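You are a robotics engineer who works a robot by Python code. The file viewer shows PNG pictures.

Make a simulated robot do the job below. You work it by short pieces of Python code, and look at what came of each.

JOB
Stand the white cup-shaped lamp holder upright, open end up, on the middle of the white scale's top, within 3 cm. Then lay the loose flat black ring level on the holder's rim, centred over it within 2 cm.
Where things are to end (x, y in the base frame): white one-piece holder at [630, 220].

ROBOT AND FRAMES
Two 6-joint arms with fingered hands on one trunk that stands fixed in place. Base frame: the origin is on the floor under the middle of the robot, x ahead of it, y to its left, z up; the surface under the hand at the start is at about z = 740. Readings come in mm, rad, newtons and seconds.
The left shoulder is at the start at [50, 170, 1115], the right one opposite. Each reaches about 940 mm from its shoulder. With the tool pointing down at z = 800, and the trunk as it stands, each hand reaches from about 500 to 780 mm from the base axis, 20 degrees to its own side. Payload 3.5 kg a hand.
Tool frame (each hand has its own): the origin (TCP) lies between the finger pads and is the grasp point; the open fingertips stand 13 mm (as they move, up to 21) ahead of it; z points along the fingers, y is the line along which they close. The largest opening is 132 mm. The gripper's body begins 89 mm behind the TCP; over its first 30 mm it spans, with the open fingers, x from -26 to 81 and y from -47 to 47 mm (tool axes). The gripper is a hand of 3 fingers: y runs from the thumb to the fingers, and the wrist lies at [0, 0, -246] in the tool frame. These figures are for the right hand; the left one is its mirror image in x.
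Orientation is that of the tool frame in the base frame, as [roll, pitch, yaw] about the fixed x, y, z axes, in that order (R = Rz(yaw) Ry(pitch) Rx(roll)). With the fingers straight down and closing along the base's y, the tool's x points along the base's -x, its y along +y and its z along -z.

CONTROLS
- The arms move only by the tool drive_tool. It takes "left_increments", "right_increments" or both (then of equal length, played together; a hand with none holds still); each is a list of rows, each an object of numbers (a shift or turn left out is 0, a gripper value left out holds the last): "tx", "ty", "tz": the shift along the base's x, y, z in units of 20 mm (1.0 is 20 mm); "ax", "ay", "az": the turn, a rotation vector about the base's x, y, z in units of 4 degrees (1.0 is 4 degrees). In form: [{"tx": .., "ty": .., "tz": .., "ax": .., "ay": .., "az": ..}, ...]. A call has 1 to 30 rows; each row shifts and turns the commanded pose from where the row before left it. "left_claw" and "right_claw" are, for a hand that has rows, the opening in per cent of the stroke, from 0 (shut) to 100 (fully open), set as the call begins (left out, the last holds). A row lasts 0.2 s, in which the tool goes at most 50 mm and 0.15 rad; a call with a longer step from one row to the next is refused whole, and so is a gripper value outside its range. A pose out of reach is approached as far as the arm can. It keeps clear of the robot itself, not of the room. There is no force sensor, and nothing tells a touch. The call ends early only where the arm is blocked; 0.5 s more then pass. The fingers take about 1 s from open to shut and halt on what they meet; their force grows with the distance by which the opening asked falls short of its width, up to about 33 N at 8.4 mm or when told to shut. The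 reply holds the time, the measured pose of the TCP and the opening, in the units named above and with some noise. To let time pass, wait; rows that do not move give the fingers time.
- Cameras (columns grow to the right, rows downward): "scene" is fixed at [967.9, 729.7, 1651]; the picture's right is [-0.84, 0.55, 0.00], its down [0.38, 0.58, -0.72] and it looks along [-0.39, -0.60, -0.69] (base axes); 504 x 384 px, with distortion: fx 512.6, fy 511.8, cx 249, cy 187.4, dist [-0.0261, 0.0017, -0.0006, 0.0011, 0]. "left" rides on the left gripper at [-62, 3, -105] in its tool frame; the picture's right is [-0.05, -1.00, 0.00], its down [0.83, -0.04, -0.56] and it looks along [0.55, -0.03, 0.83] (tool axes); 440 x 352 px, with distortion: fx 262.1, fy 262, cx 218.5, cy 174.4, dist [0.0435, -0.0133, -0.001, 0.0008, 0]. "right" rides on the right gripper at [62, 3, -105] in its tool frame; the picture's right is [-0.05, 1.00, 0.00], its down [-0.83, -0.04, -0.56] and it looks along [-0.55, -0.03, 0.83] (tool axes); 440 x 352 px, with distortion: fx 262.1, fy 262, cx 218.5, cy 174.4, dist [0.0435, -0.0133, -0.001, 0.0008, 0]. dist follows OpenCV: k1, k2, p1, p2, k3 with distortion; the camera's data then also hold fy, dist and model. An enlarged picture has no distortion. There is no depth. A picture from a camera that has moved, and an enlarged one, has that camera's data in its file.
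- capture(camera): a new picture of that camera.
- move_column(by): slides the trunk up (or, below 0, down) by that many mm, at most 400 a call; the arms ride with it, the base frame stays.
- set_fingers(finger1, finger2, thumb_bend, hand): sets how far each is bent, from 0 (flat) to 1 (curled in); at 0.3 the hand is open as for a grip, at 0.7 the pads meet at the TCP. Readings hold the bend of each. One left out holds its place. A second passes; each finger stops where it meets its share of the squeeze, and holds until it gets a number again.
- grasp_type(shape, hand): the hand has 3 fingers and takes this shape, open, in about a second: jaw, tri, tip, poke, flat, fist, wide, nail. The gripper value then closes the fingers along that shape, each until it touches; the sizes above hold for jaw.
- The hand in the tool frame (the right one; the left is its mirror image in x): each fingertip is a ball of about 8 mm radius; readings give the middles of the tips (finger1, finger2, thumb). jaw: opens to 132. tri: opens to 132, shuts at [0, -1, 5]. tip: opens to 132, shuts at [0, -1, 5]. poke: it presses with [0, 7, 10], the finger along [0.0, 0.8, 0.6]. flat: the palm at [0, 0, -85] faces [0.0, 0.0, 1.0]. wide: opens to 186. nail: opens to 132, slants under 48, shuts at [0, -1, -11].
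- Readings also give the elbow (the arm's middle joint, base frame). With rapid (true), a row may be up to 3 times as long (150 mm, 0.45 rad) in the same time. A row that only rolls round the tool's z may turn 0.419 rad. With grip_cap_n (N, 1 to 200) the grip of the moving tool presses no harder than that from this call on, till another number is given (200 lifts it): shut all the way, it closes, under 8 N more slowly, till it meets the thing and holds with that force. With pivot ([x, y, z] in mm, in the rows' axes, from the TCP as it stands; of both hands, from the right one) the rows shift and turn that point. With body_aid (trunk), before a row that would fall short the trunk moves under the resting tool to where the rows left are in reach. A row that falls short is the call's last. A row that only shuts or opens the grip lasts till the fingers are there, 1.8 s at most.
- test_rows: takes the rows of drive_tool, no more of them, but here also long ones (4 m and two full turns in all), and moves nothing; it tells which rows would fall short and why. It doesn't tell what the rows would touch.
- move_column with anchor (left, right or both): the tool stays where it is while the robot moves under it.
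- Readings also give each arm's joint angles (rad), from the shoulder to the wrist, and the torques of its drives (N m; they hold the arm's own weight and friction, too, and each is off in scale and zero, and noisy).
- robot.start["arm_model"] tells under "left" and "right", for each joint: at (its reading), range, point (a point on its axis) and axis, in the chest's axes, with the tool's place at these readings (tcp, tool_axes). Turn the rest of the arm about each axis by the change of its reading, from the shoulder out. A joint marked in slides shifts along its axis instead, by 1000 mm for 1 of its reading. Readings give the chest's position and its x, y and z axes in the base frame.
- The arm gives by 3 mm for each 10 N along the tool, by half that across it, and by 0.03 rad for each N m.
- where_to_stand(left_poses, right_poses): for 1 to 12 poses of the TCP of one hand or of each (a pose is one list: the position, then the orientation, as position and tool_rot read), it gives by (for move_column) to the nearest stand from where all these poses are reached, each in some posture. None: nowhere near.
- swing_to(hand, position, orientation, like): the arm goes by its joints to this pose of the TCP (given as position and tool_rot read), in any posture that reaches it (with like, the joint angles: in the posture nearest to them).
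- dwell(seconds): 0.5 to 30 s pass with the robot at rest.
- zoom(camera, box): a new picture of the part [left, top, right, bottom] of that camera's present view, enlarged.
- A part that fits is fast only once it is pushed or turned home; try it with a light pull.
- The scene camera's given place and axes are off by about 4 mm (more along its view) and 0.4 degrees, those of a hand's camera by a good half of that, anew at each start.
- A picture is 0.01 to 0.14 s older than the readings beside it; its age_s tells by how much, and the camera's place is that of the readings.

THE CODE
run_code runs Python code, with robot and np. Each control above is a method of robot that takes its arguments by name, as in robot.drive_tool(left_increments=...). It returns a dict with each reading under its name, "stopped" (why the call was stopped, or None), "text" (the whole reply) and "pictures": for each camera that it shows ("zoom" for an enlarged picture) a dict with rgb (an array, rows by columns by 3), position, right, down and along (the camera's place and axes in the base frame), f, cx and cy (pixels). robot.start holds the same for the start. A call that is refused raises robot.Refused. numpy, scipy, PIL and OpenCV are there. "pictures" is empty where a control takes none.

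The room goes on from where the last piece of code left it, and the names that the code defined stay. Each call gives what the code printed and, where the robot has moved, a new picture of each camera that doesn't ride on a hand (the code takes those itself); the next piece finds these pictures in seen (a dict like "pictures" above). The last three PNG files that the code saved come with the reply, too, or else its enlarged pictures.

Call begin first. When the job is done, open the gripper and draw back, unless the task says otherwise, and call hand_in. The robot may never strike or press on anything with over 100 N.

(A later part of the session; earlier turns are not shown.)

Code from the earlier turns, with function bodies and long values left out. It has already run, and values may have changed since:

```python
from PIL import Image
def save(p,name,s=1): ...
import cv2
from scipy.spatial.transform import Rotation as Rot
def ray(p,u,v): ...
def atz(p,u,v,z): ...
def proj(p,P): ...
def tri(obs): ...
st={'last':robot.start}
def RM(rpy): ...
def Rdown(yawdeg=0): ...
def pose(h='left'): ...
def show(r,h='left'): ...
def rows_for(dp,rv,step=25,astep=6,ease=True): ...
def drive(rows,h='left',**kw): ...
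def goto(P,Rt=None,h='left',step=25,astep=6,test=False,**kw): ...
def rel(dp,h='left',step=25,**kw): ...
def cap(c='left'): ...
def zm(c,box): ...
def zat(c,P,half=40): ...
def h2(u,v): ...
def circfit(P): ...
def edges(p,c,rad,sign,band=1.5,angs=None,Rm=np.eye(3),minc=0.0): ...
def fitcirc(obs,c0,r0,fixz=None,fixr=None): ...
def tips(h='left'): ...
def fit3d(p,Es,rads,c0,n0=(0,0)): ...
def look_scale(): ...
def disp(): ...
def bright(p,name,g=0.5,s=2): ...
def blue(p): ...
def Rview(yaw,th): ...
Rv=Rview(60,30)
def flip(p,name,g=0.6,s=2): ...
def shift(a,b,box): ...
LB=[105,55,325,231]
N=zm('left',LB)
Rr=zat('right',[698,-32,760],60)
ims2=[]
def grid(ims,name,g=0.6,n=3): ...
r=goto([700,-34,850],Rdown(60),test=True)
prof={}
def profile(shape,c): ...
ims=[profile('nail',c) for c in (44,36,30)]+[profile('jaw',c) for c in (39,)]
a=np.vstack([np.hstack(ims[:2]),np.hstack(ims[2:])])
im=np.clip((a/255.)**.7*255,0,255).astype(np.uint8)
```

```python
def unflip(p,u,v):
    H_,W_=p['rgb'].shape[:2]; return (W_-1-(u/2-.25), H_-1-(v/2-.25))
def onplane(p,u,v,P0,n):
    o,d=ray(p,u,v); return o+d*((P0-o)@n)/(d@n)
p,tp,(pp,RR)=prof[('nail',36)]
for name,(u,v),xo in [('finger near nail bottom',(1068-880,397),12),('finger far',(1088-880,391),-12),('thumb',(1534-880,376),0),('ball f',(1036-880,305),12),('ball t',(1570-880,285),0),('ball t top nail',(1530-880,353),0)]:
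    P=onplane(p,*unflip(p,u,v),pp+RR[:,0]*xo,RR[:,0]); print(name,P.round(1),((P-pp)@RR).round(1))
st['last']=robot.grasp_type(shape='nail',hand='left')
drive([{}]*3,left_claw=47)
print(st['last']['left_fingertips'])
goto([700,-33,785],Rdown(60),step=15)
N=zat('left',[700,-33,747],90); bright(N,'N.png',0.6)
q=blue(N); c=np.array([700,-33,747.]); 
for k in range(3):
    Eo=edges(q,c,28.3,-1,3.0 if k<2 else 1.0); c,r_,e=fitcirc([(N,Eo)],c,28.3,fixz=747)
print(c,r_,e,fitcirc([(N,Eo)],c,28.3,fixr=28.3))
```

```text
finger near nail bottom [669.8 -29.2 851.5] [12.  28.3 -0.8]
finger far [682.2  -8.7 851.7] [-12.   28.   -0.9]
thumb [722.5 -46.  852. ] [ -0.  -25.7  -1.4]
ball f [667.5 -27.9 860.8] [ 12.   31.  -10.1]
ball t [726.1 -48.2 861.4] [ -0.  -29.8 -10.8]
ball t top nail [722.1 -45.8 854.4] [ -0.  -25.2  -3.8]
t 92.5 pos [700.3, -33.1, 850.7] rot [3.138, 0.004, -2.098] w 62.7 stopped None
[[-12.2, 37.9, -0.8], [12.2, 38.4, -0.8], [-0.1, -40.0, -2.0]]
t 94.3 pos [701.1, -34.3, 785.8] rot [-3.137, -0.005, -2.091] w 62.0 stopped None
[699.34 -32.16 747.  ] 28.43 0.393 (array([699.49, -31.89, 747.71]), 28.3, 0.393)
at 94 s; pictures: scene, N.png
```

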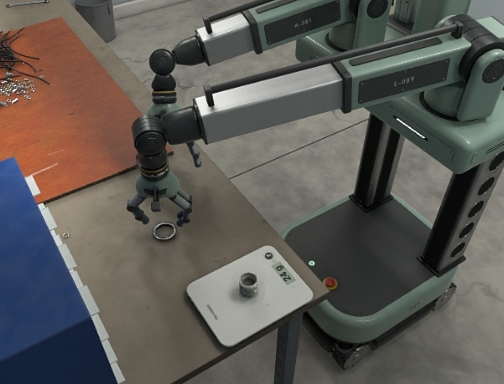

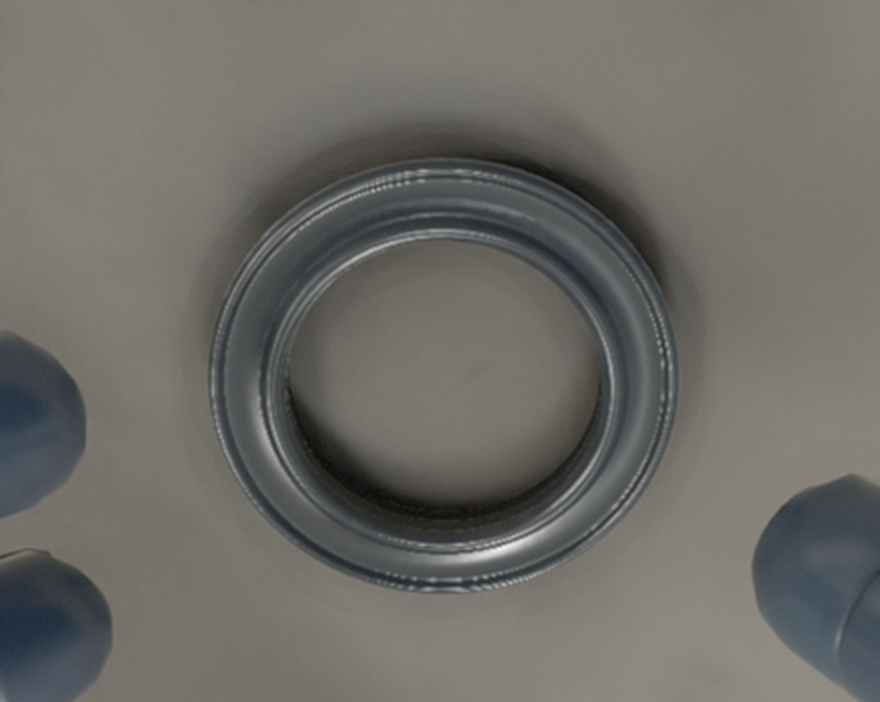

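```python
Rg3=Rdown(60)@Rot.from_euler('x',-0.5,degrees=True).as_matrix()
print((Rg3@np.array([0,-32,0])).round(2))
goto([701.2,-31.6,756],Rg3,step=8)
r=robot.dwell(seconds=0.5); st['last']=r; show(r)
p=cap('right'); u,v=proj(p,[699.4,-32,752])[0]; RB=[round(u-55),round(v-44),round(u+55),round(v+44)]
def look():
    global N,Rr
    N=zm('left',LB); bright(N,'N.png',0.6)
    Rr=zm('right',RB); flip(Rr,'Rr.png')
    print(tips().round(1), st['last']['left_joint torques'])
look()
```

```text
[ 27.71 -16.    -0.28]
t 95.8 pos [702.2, -32.1, 756.6] rot [3.129, 0.001, -2.097] w 62.0 stopped None
t 96.3 pos [701.9, -31.9, 756.2] rot [3.129, 0.001, -2.097] w 62.0 stopped None
[[674.7  -1.9 757.3]
 [662.4 -22.4 757.7]
 [736.6 -51.9 757.7]] [-0.3, 14.86, -0.36, -4.73, -0.13, 0.01, -0.07]
at 96 s; pictures: scene, N.png, Rr.png
```

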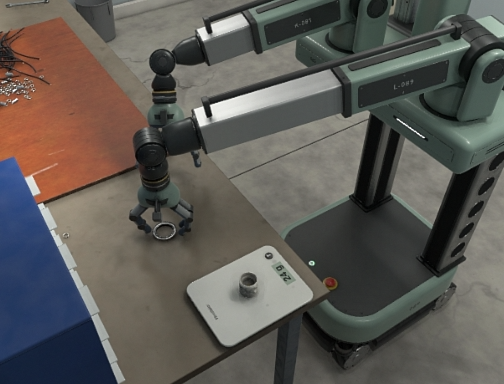

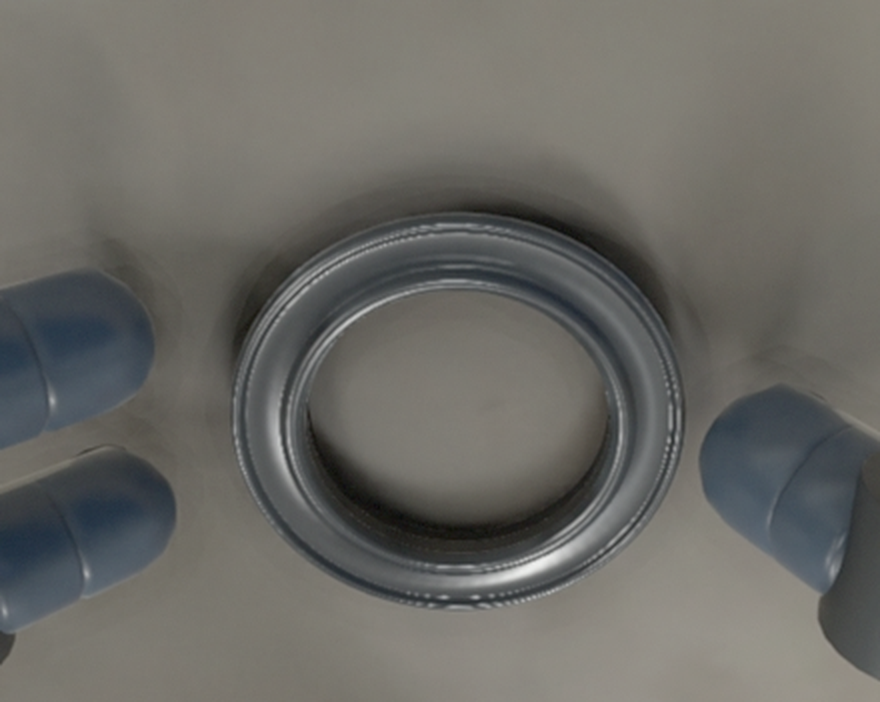

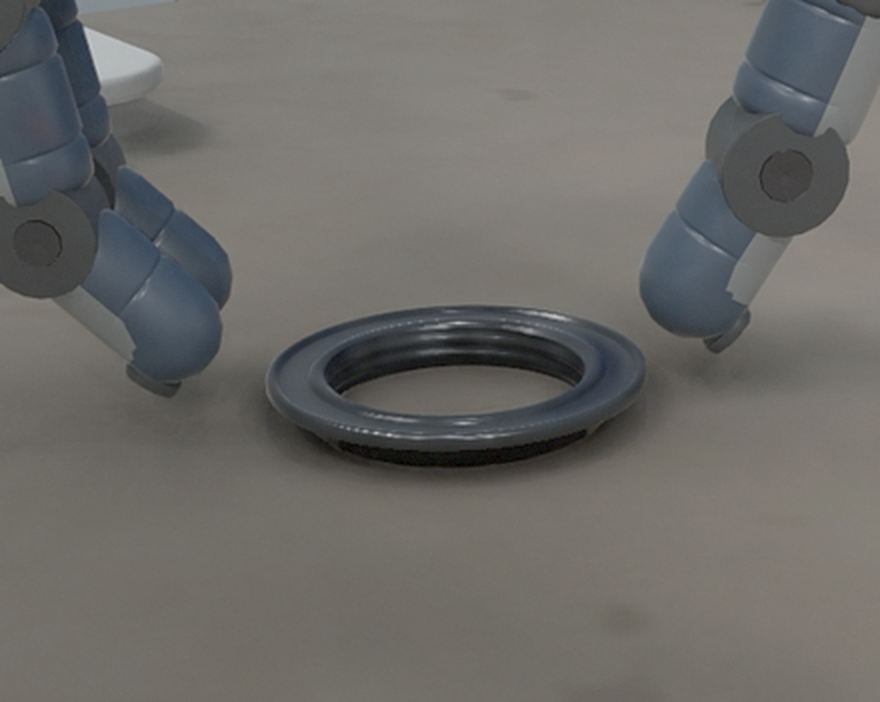

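```python
pp,RR=pose()
def T(P): return ((np.array(P)-pp)@RR).round(1)
print(proj(N,tips())*2+.5)
for name,a,b,zt in [('f1',(86,338),(183,272),-1.0),('f2',(114,508),(168,330),-1.0),('th',(767,453),(692,285),-2)]:
    P=onplane(N,*h2(*a),pp+RR[:,2]*zt,RR[:,2])
    X,e=tri([(N,*h2(*a)),(Rr,*unflip(Rr,*b))]); print(name,T(P),T(X),np.round(e,1))
pts=[(232,420),(686,415),(455,212),(465,610),(300,275),(620,270),(300,545),(620,548)]
for z in (746,747.5): 
    cf=circfit([atz(N,*h2(*a),z) for a in pts]); print(cf,T([*cf[0],z]))
X,e=tri([(N,*proj(N,[*cf[0],747.5])[0]),(Rr,*unflip(Rr,456,372))]); print(X,T(X),e)
```

```text
[[107.22257981 301.02015906]
 [129.92708377 486.41109182]
 [806.28737878 435.74185224]]
f1 [-8.  41.3 -1. ] [-9.9 39.6 -4.7] [0.4 0.4]
f2 [14.9 41.2 -1. ] [12.9 39.8 -3.6] [0.4 0.4]
th [  2.4 -36.   -2. ] [  1.3 -35.5  -3.9] [0.3 0.3]
(array([697.8079189 , -39.98918797]), np.float64(58.015240220971364), np.float64(0.37092769557377553)) [ 9.1 -0.7 10.2]
(array([698.22989398, -39.18023748]), np.float64(57.26179554279516), np.float64(0.3661104527744697)) [ 8.1 -0.6  8.7]
[699.06781711 -38.01601928 749.83637835] [ 6.7 -0.7  6.3] [0.19927875396707825, 0.19927875396696937]
at 96 s; pictures: none, as the robot has not moved
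```

```python
rel([-0.2,-7,0],step=4)
rel([0,0,-5],step=3)
r=robot.dwell(seconds=0.5); st['last']=r; show(r)
look()
```

```text
t 98.0 pos [699.4, -39.0, 754.1] rot [3.129, 0.001, -2.097] w 62.0 stopped None
t 99.1 pos [699.2, -36.9, 751.1] rot [3.129, 0.001, -2.097] w 62.0 stopped None
t 99.6 pos [698.9, -37.3, 751.1] rot [3.129, 0.001, -2.097] w 62.0 stopped None
[[671.7  -7.3 752.2]
 [659.4 -27.8 752.6]
 [733.6 -57.3 752.6]] [-0.12, 14.7, -0.49, -5.44, -0.15, 0.04, -0.11]
at 100 s; pictures: scene, N.png, Rr.png
```

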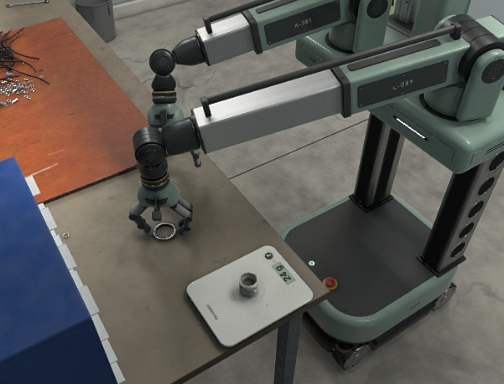

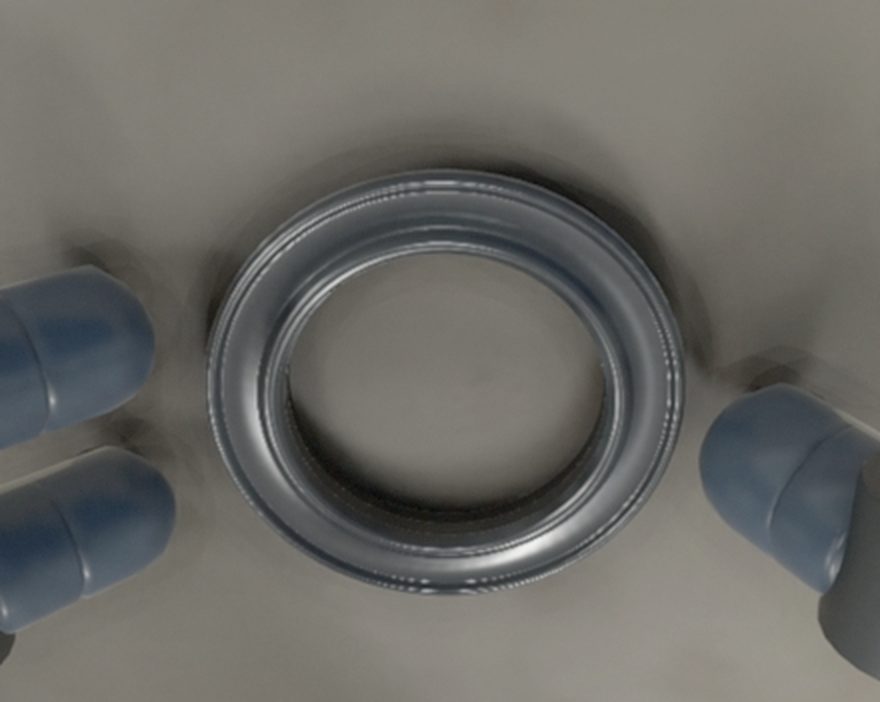

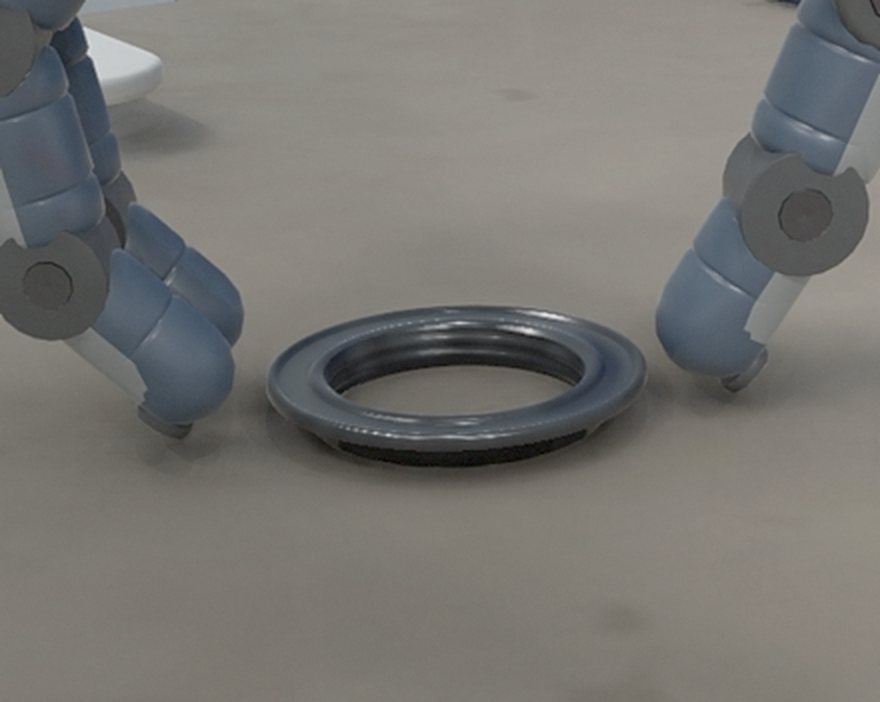

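```python
rel([1.5,-0.9,0])
drive([{}]*3,left_claw=42.5); print(st['last']['left_fingertips'])
rel([0,0,-5.5],step=3)
r=robot.dwell(seconds=0.5); st['last']=r; show(r)
look()
```

```text
t 100.0 pos [700.7, -39.1, 750.8] rot [3.129, 0.001, -2.097] w 62.0 stopped None
t 101.2 pos [701.8, -38.3, 752.2] rot [3.129, 0.001, -2.097] w 55.1 stopped None
[[-12.1, 34.8, -6.1], [11.8, 34.6, -6.7], [0.3, -36.3, -6.8]]
t 102.2 pos [700.4, -38.2, 746.0] rot [3.131, 0.001, -2.097] w 55.2 stopped None
t 102.8 pos [700.5, -38.3, 745.7] rot [3.129, 0.001, -2.097] w 55.2 stopped None
[[675.2  -9.7 751.8]
 [663.3 -30.9 752.6]
 [732.7 -56.7 750.5]] [-0.13, 14.46, -0.52, -5.29, -0.14, 0.02, -0.14]
at 103 s; pictures: scene, N.png, Rr.png
```

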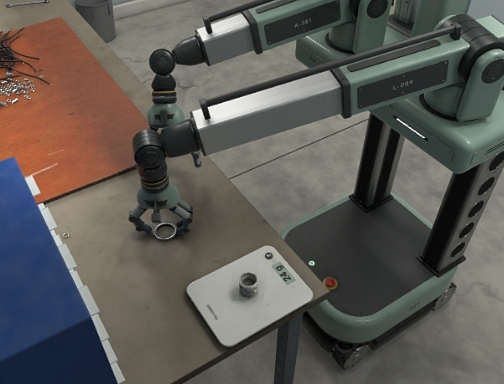

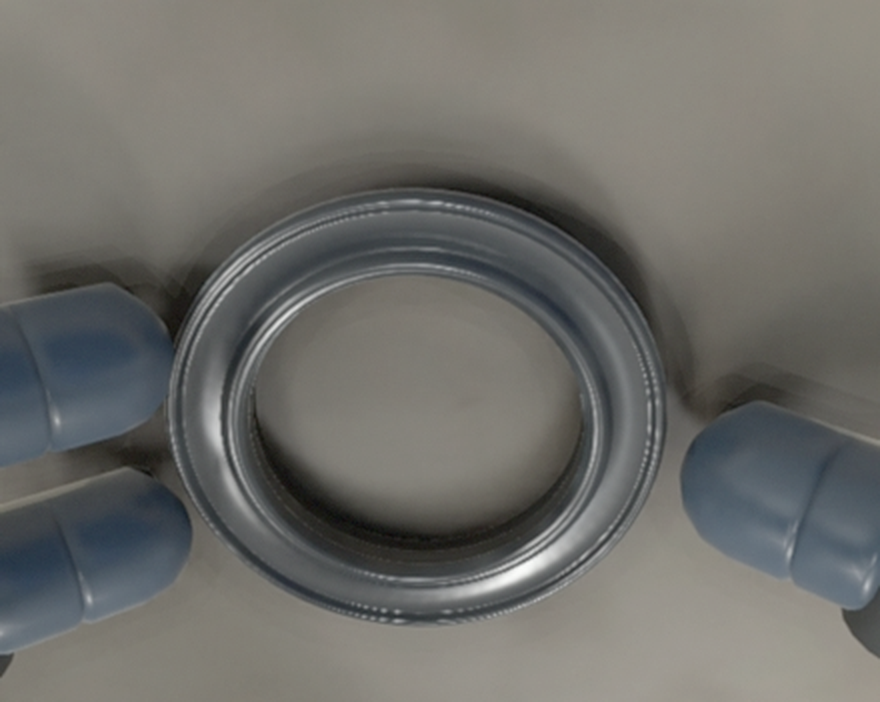

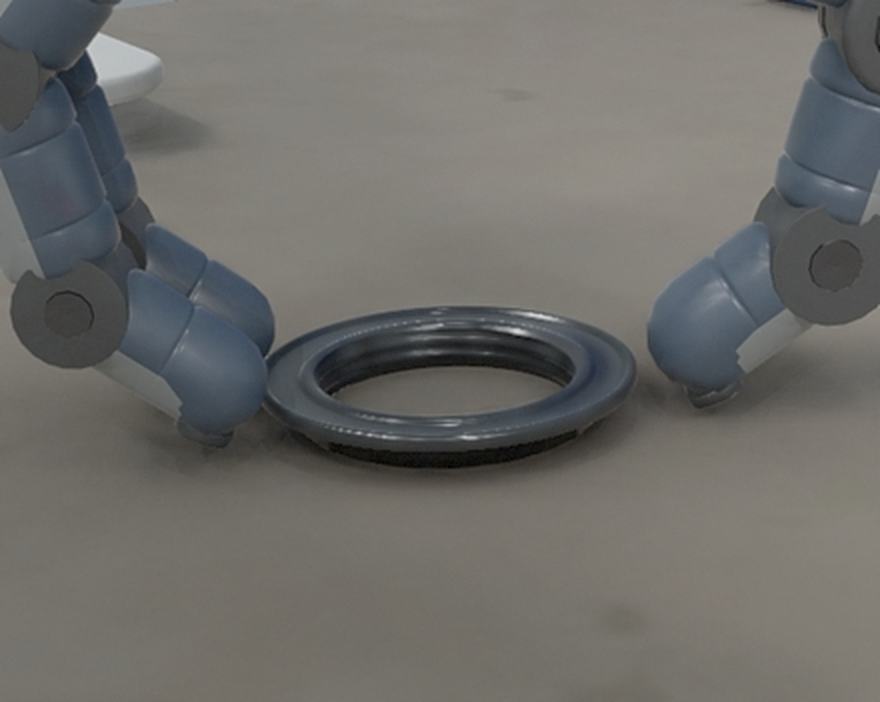

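```python
r=drive([dict(tz=-0.05,tx=-0.03,ty=0.02),dict(tz=-0.05),dict(tz=-0.025),{},{}],left_claw=0,grip_cap_n=5)
r=robot.dwell(seconds=1); st['last']=r; show(r); print(r['left_fingertips'])
look()
```

```text
t 104.3 pos [701.2, -37.0, 743.5] rot [3.132, 0.002, -2.096] w 46.5 stopped None
t 105.3 pos [701.3, -37.1, 743.4] rot [3.13, 0.002, -2.096] w 46.5 stopped None
[[-12.1, 29.4, -10.7], [11.5, 30.6, -10.8], [-1.1, -33.5, -10.9]]
[[682.  -12.  754.5]
 [669.2 -31.8 754.5]
 [730.9 -53.  753.9]] [-0.13, 13.26, -0.49, -4.7, -0.11, 0.04, -0.19]
at 105 s; pictures: scene, N.png, Rr.png
```

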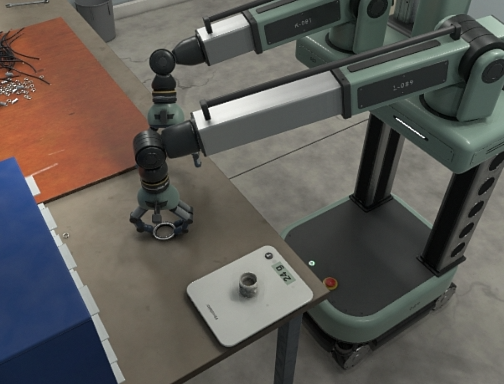

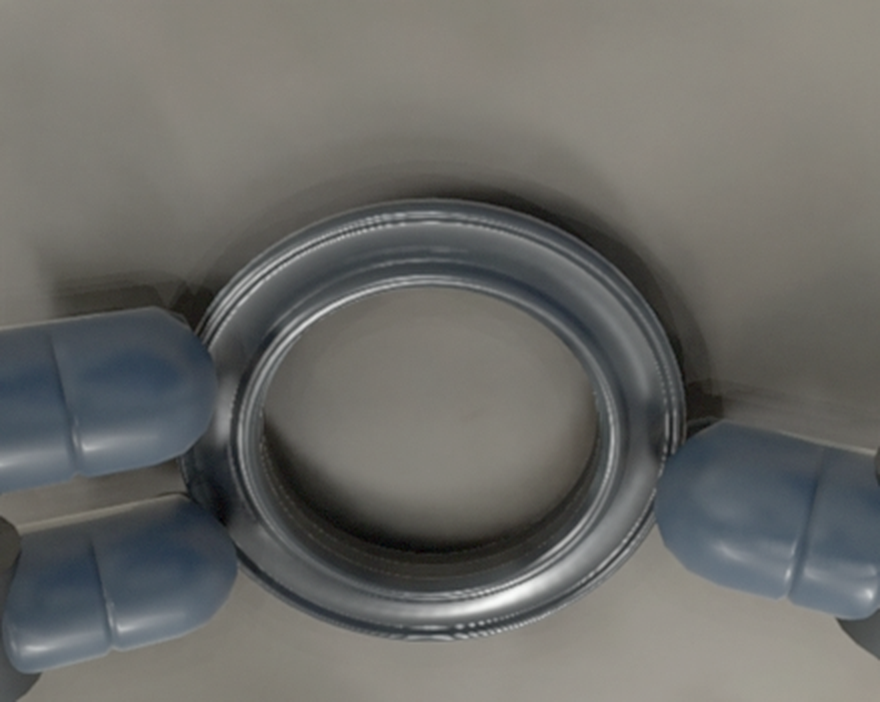

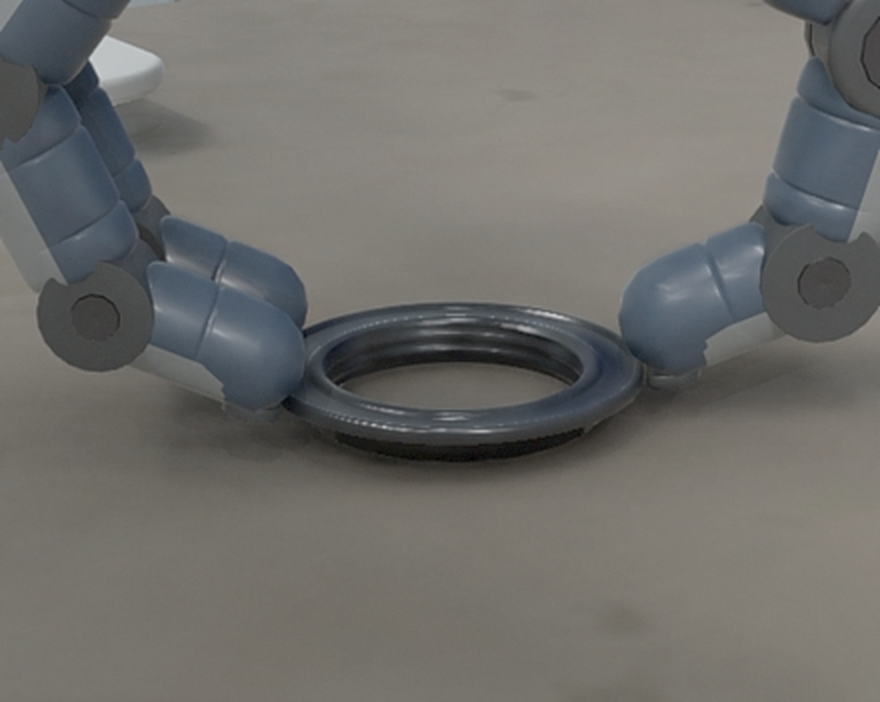

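```python
N0=N
rel([0,0,8],step=3)
r=robot.dwell(seconds=1); st['last']=r; show(r); print(r['left_fingertips'])
look()
```

```text
t 106.5 pos [699.8, -38.3, 750.1] rot [3.129, 0.0, -2.099] w 46.5 stopped None
t 107.5 pos [700.0, -38.2, 750.2] rot [3.129, 0.0, -2.099] w 46.5 stopped None
[[-12.1, 29.4, -10.7], [11.5, 30.6, -10.8], [-0.2, -32.7, -9.8]]
[[680.8 -13.  761.3]
 [667.9 -32.8 761.4]
 [728.4 -54.6 759.6]] [0.22, 14.41, -0.41, -5.1, -0.13, 0.04, -0.14]
at 107 s; pictures: scene, N.png, Rr.png
```

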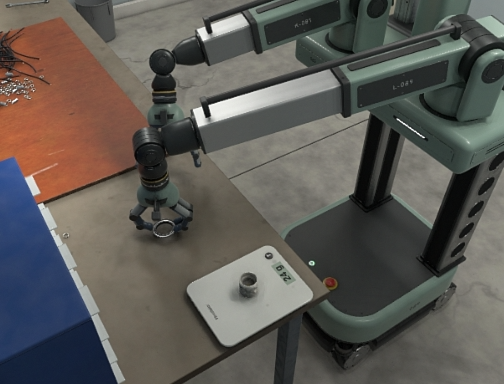

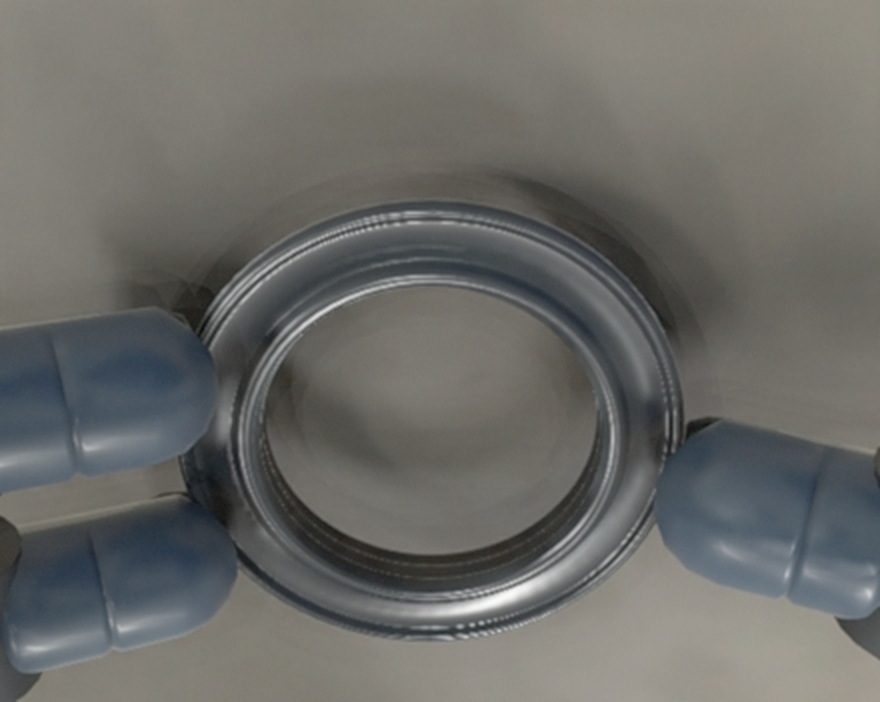

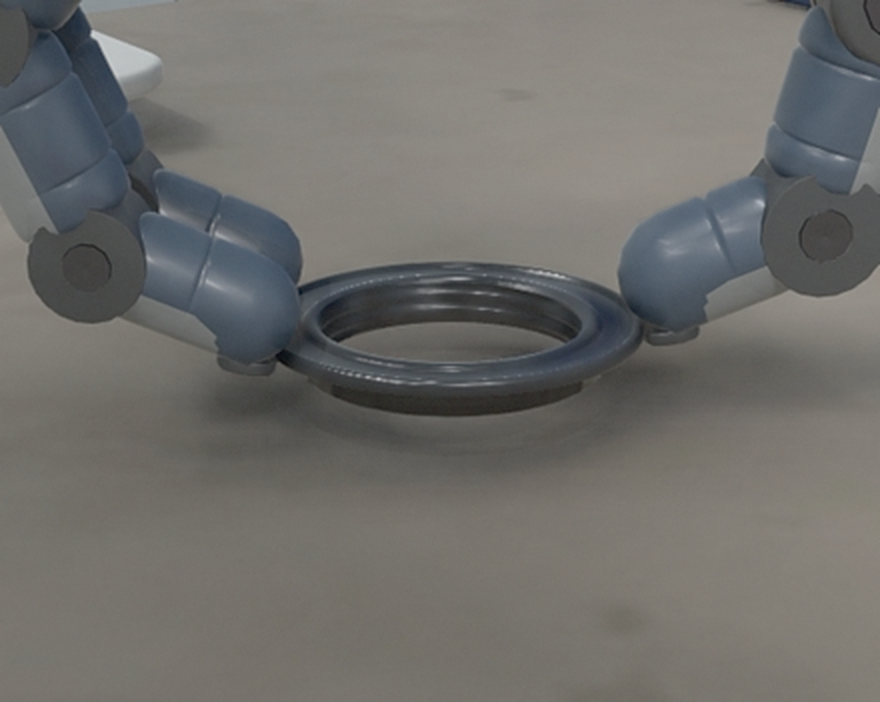

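```python
rel([0,0,30],step=8)
N=zm('left',LB); print(np.abs(N['rgb'].astype(int)-N0['rgb']).mean(), st['last']['left_gripper_width'])
rel([0,0,58],step=12)
goto([629.5,218.5,836],None,step=15)
r=robot.dwell(seconds=0.5); st['last']=r; show(r); print(r['left_fingertips'],r['left_joint angles'])
N=zm('left',LB); bright(N,'N.png',0.7)
r=goto([536,55,800],Rv,h='right',test=True)
```

```text
t 108.8 pos [702.2, -37.5, 779.1] rot [3.131, 0.0, -2.099] w 46.5 stopped None
14.558957092290425 46.5
t 110.6 pos [701.9, -37.9, 838.5] rot [3.129, 0.0, -2.099] w 46.6 stopped None
t 114.8 pos [628.2, 218.5, 837.9] rot [3.131, -0.002, -2.099] w 46.6 stopped None
t 115.3 pos [628.2, 218.8, 838.0] rot [3.131, 0.0, -2.099] w 46.6 stopped None
[[-12.1, 29.4, -10.7], [11.5, 30.6, -10.8], [-0.2, -32.7, -9.8]] [0.082, 1.52, 0.0, 0.164, -0.007, -1.527, 2.532]
every row is in reach
right fingertips at the last pose, as now bent (base frame): [[466.0, 85.0, 788.0], [476.0, 103.0, 800.0], [600.0, 20.0, 796.0]]
at 115 s; pictures: scene, N.png
```

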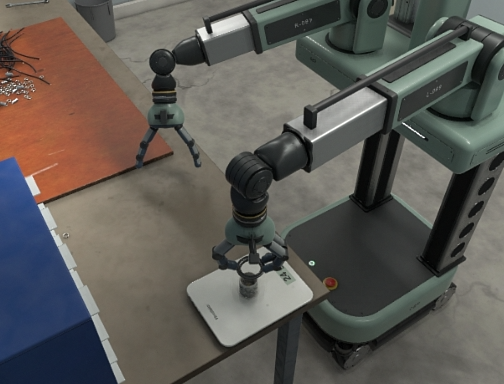

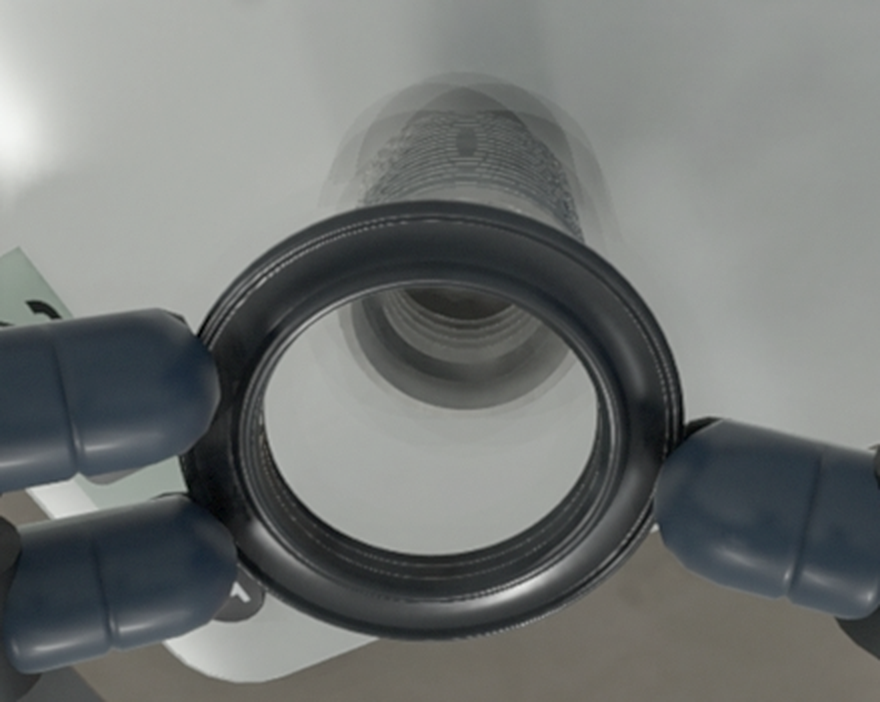

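```python
Rv2=Rview(60,42)
r=goto([545,68,795],Rv2,h='right',test=True)
if 'every row' in r['text']: goto([545,68,795],Rv2,h='right',step=20)
print(tips('right').round(0), st['last']['right_joint angles'])
r=robot.dwell(seconds=0.5); st['last']=r; show(r)
R=cap('right'); flip(R,'R.png',0.8); print(R['position'])
u,v=proj(R,[628,218,808])[0]; RB=[round(u-55),round(v-44),round(u+55),round(v+44)]
Rr=zm('right',RB); flip(Rr,'Rr.png',0.8)
```

```text
every row is in reach
right fingertips at the last pose, as now bent (base frame): [[477.0, 100.0, 783.0], [486.0, 115.0, 799.0], [610.0, 32.0, 792.0]]
t 118.9 pos [544.7, 66.8, 794.6] rot [-3.136, 0.732, -2.093] w 131.9 stopped None
[[477.  99. 782.]
 [487. 114. 799.]
 [610.  31. 792.]] [-0.227, 1.258, 0.0, 0.023, 0.709, -0.843, -2.761]
t 119.4 pos [628.1, 218.9, 838.0] rot [3.131, -0.002, -2.099] w 46.6 stopped None
[483.1 -32.4 831.6]
at 119 s; pictures: scene, R.png, Rr.png
```

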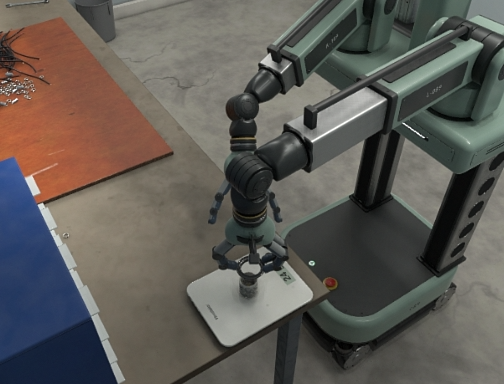

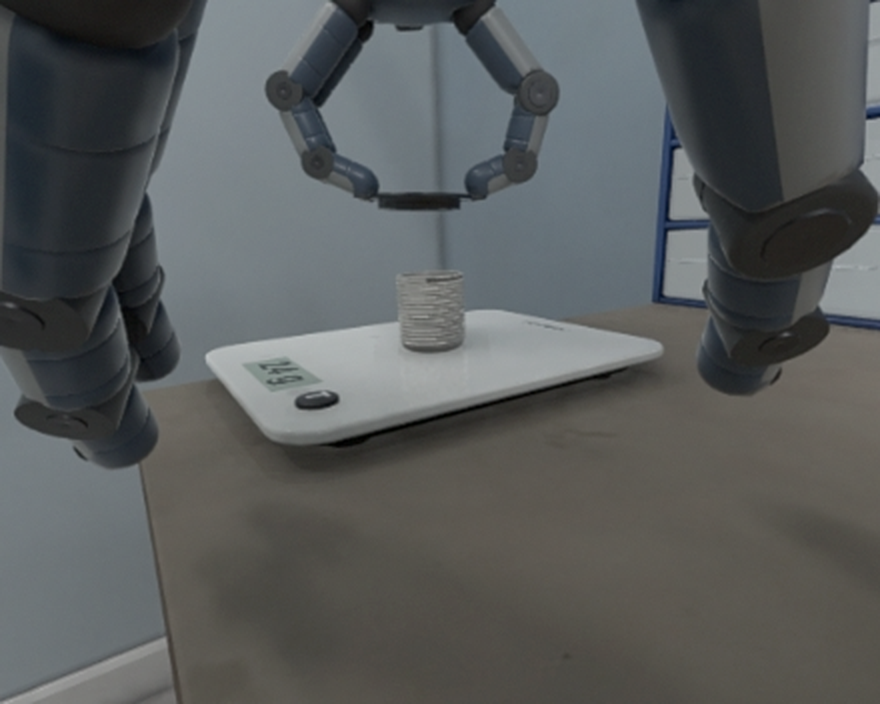

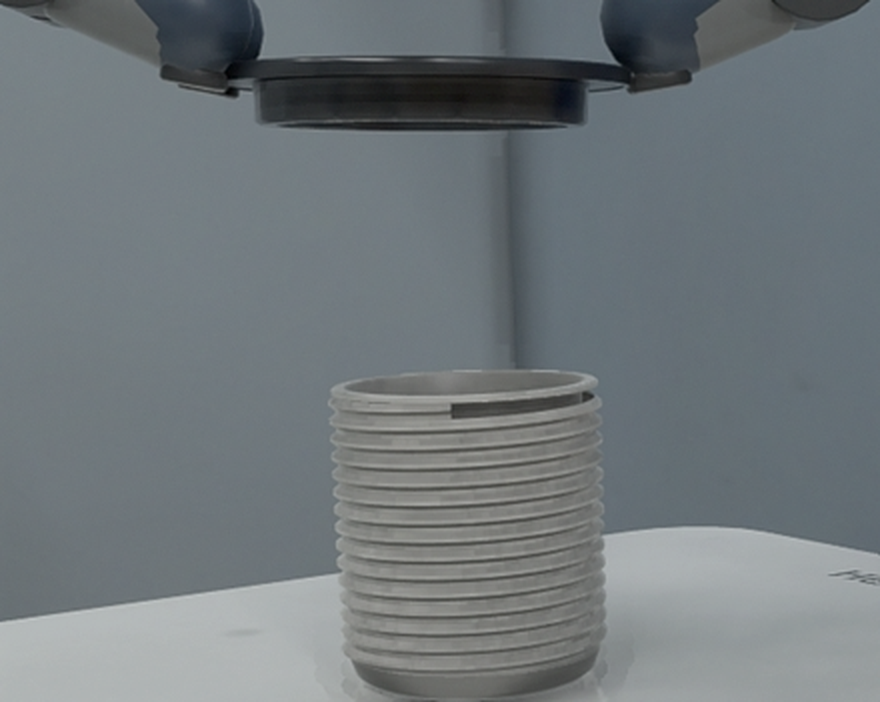

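```python
pp,RR=pose()
Rz1=zm('right',[int(v) for v in (lambda u,v:(u-37,v-29,u+37,v+30))(*proj(R,[628,218,820])[0])]); flip(Rz1,'Rz1.png',0.6)
N=zm('left',LB)
# ring outline against the white scale
c=pp+RR@np.array([2.5,2.5,-3.])
angs=np.r_[np.arange(5,116,4),np.arange(195,290,4)]
for k in range(3):
    Eo=edges(N,c,28.3,+1,2.5 if k<2 else 1,angs=angs); c,t,e=fit3d(N,[Eo],[28.3],c)
print('outer',c,t,e,((c-pp)@RR).round(2)); cring=c
Et=edges(N,c+[0,0,1],19.2,-1,1.5,angs=np.arange(-15,136,4)); print('bore top',fitcirc([(N,Et)],c,19.2,fixz=c[2]+1),fitcirc([(N,Et)],c,19.2,fixz=c[2]))
Eb=edges(N,c-[0,0,6],19.2,-1,1.5,angs=np.arange(165,316,4)); print('bore bottom',fitcirc([(N,Eb)],c,19.2,fixz=c[2]-6),fitcirc([(N,Eb)],c,19.2,fixz=c[2]-5))
im=np.clip((N['rgb']/255.)**.7*255,0,255).astype(np.uint8); im=cv2.resize(im,None,fx=2,fy=2,interpolation=cv2.INTER_CUBIC)
for E,col in ((Eo,(255,0,0)),(Et,(0,255,0)),(Eb,(0,0,255))):
    for u,v in E: cv2.circle(im,(int(u*2+1),int(v*2+1)),2,col,-1)
Image.fromarray(im).save('N.png')
```

```text
outer [625.43 220.21 842.62] [ 3.39 -0.06] 0.046 [ 0.22  3.02 -4.59]
bore top (array([626.17, 221.98, 843.62]), 18.59, 0.165) (array([625.86, 221.45, 842.62]), 18.78, 0.167)
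bore bottom (array([624.88, 219.96, 836.62]), 19.49, 0.036) (array([625.18, 220.47, 837.62]), 19.3, 0.036)
at 119 s; pictures: Rz1.png, N.png
```

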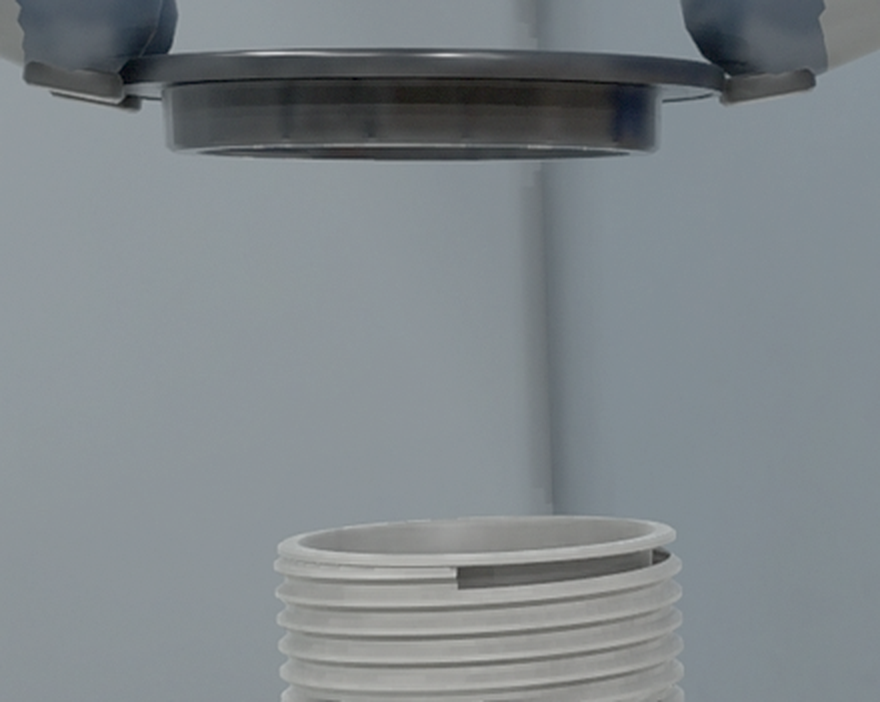

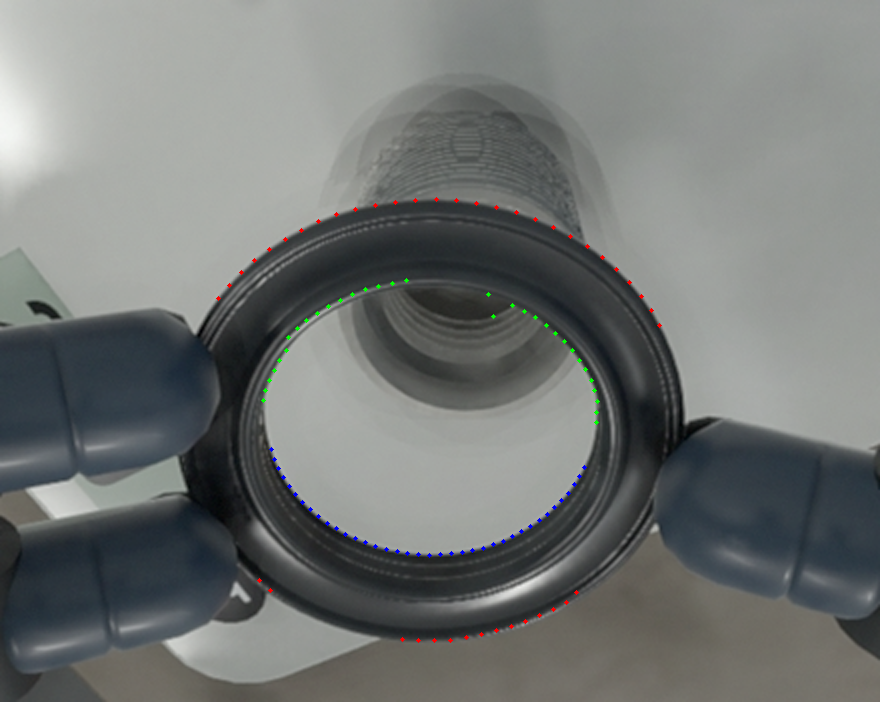

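```python
drive([dict(ay=-0.4,tx=0.1,ty=-0.055),dict(ay=-0.4,tx=0.1,ty=-0.055)])
rel([0,0,-24],step=6)
r=robot.dwell(seconds=0.5); st['last']=r; show(r)
u,v=proj(R,[628,218,806])[0]; RB=[round(u-37),round(v-29),round(u+37),round(v+30)]
def look2():
    global N,Rr
    N=zm('left',LB); bright(N,'N.png',0.8)
    Rr=zm('right',RB); flip(Rr,'Rr.png',0.7)
    Image.fromarray(np.ascontiguousarray(zm('scene',[215,245,305,313])['rgb'])).resize((1008,762),Image.LANCZOS).save('Sz.png')
look2()
```

```text
t 120.4 pos [630.8, 215.8, 837.7] rot [-3.102, 0.029, -2.096] w 46.6 stopped None
t 122.0 pos [632.8, 213.9, 812.7] rot [-3.1, 0.028, -2.096] w 46.6 stopped None
t 122.5 pos [633.1, 214.2, 812.8] rot [-3.1, 0.028, -2.096] w 46.6 stopped None
at 123 s; pictures: scene, N.png, Rr.png, Sz.png
```

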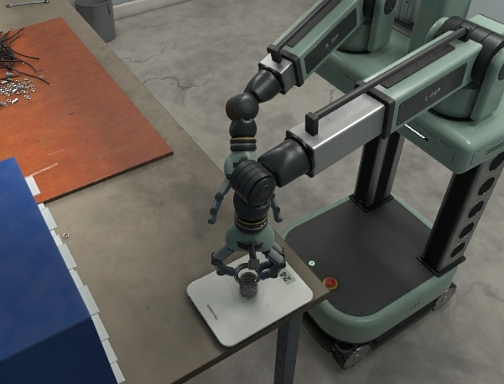

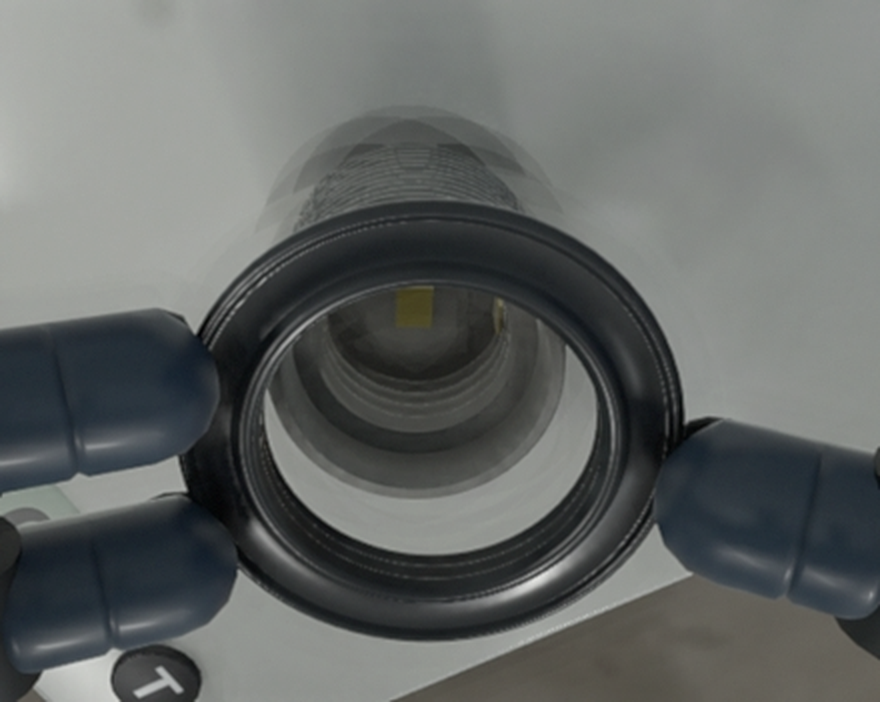

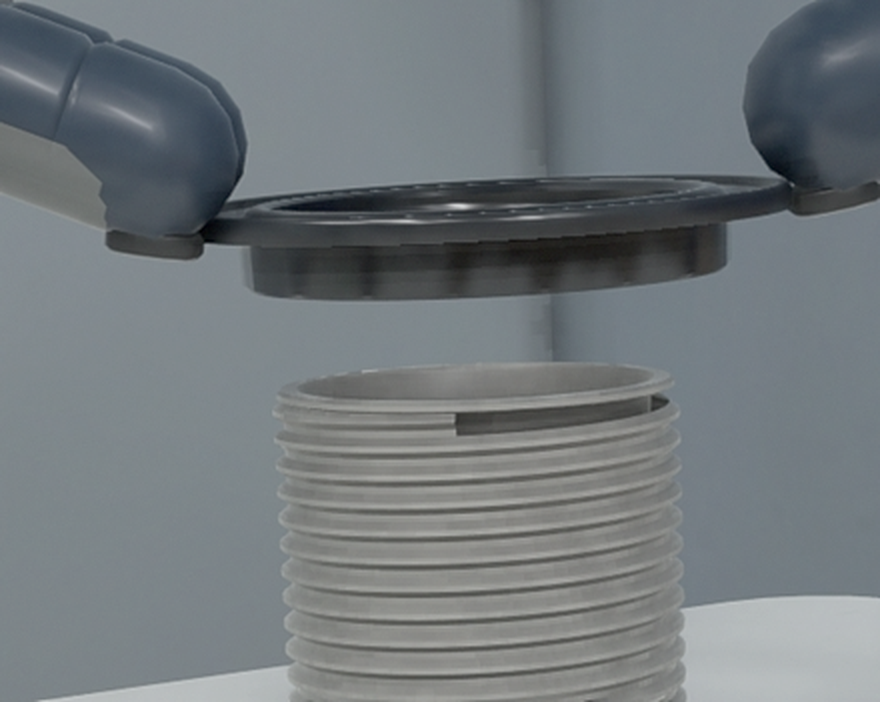

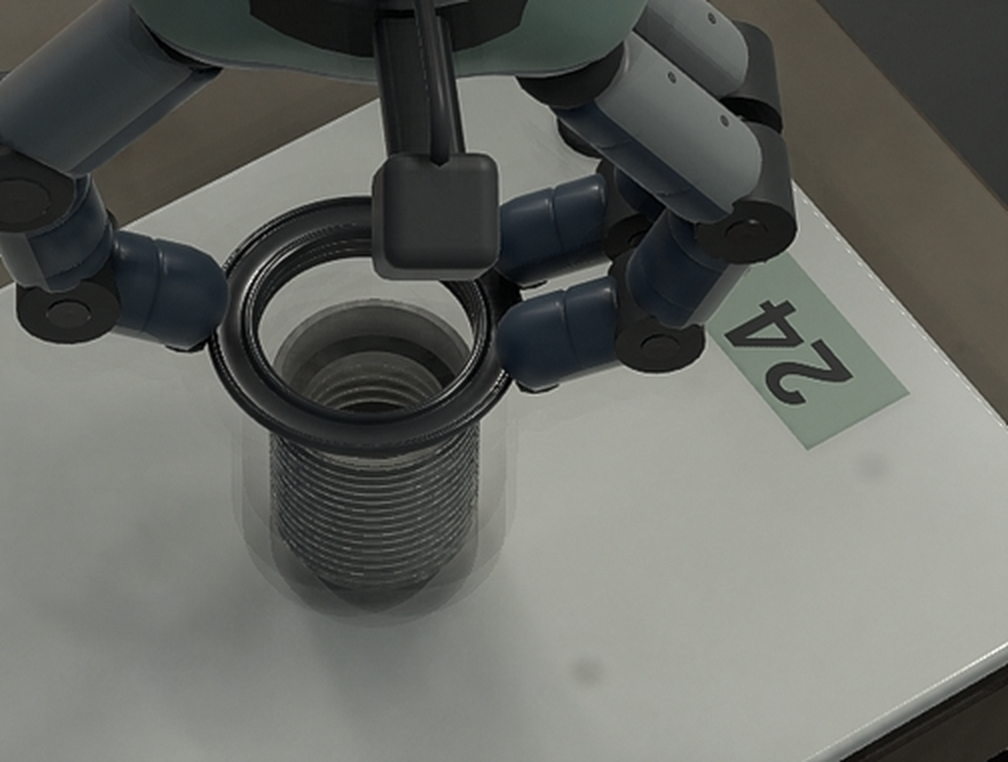

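```python
def meas(N,gap,guess=(0,0),draw=True):
    pp,RR=pose()
    c=pp+RR@np.array([0.22,3.02,-4.59])
    angs=np.r_[np.arange(5,116,4),np.arange(195,290,4)]
    for k in range(2):
        Eo=edges(N,c,28.3,+1,1.5 if k<1 else .8,angs=angs,minc=15); c,t,e=fit3d(N,[Eo],[28.3],c)
    print('outer',c,t,e,((c-pp)@RR).round(2))
    cb=c-[0,0,6.0]
    Eb=edges(N,cb,19.3,-1,1.2,angs=np.arange(165,316,4)); fb=fitcirc([(N,Eb)],cb,19.3,fixz=cb[2]); print('bore bottom',fb)
    ch=cb-[0,0,gap]+[*guess,0]
    for k in range(3):
        Eh=edges(N,ch,18.6,+1,2.5 if k<1 else 1.0,angs=np.arange(160,321,4)); fh=fitcirc([(N,Eh)],ch,18.6,fixz=ch[2]); ch=fh[0]
    print('rim',fh,'rim - ring',(ch-c)[:2].round(2),(ch-fb[0])[:2].round(2))
    if draw:
        im=np.clip((N['rgb']/255.)**.7*255,0,255).astype(np.uint8); im=cv2.resize(im,None,fx=2,fy=2,interpolation=cv2.INTER_CUBIC)
        for E,col in ((Eo,(255,0,0)),(Eh,(0,255,0)),(Eb,(0,0,255))):
            for u,v in E: cv2.circle(im,(int(u*2+1),int(v*2+1)),2,col,-1)
        Image.fromarray(im).save('N.png')
    return c,fb,fh
_=meas(N,9.9,(-1,1))
```

```text
outer [629.38 214.1  815.61] [-2.55 -3.65] 0.013 [ 1.87  3.05 -2.99]
bore bottom (array([627.88, 213.79, 809.61]), 18.64, 0.15)
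rim (array([628.08, 214.81, 799.71]), 18.93, 0.011) rim - ring [-1.3   0.71] [0.2  1.02]
at 123 s; pictures: N.png
```

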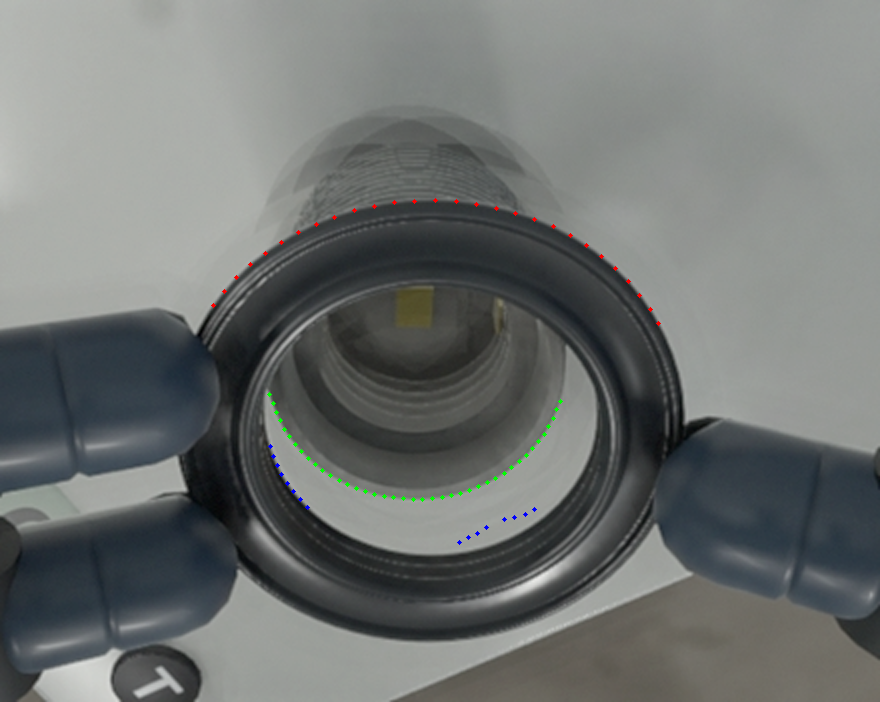

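```python
def meas(N,gap,guess=(0,0),draw=True,rim=True):
    pp,RR=pose()
    c=pp+RR@np.array([0.22,3.02,-4.59])
    angs=np.r_[np.arange(5,116,4),np.arange(195,290,4)]
    for k in range(3):
        Eo=edges(N,c,28.3,+1,3 if k<2 else .8,angs=angs,minc=25); c,_,e=fitcirc([(N,Eo)],c,28.3,fixr=28.3)
    print('outer',c,e,((c-pp)@RR).round(2),fit3d(N,[Eo],[28.3],c),len(Eo))
    cb=c-[0,0,6.0]
    for k in range(3):
        Eb=edges(N,cb,19.3,-1,3 if k<1 else 1,angs=np.arange(165,316,4),minc=25); fb=fitcirc([(N,Eb)],cb,19.3,fixz=cb[2]); cb=fb[0]
    print('bore bottom',fb)
    Eh=[];fh=None
    if rim:
        ch=cb-[0,0,gap]+[*guess,0]
        for k in range(3):
            Eh=edges(N,ch,18.8,+1,2.5 if k<1 else 1.0,angs=np.arange(160,321,4),minc=15); fh=fitcirc([(N,Eh)],ch,18.6,fixz=ch[2]); ch=fh[0]
        print('rim',fh,'rim - ring',(ch-c)[:2].round(2),(ch-fb[0])[:2].round(2))
    if draw:
        im=np.clip((N['rgb']/255.)**.7*255,0,255).astype(np.uint8); im=cv2.resize(im,None,fx=2,fy=2,interpolation=cv2.INTER_CUBIC)
        for E,col in ((Eo,(255,0,0)),(Eh,(0,255,0)),(Eb,(0,0,255))):
            for u,v in E: cv2.circle(im,(int(u*2+1),int(v*2+1)),2,col,-1)
        Image.fromarray(im).save('N.png')
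    return c,fb,fh
_=meas(N,9.9,(-1,1))
```

```text
outer [629.46 214.23 818.42] 0.066 [ 1.64  2.93 -5.79] (array([629.46, 214.35, 818.69]), array([-0.74,  0.07]), 0.028) 52
bore bottom (array([629.92, 214.41, 812.42]), 19.52, 0.025)
rim (array([628.72, 216.07, 802.52]), 18.48, 0.016) rim - ring [-0.74  1.84] [-1.2   1.66]
at 123 s; pictures: N.png
```

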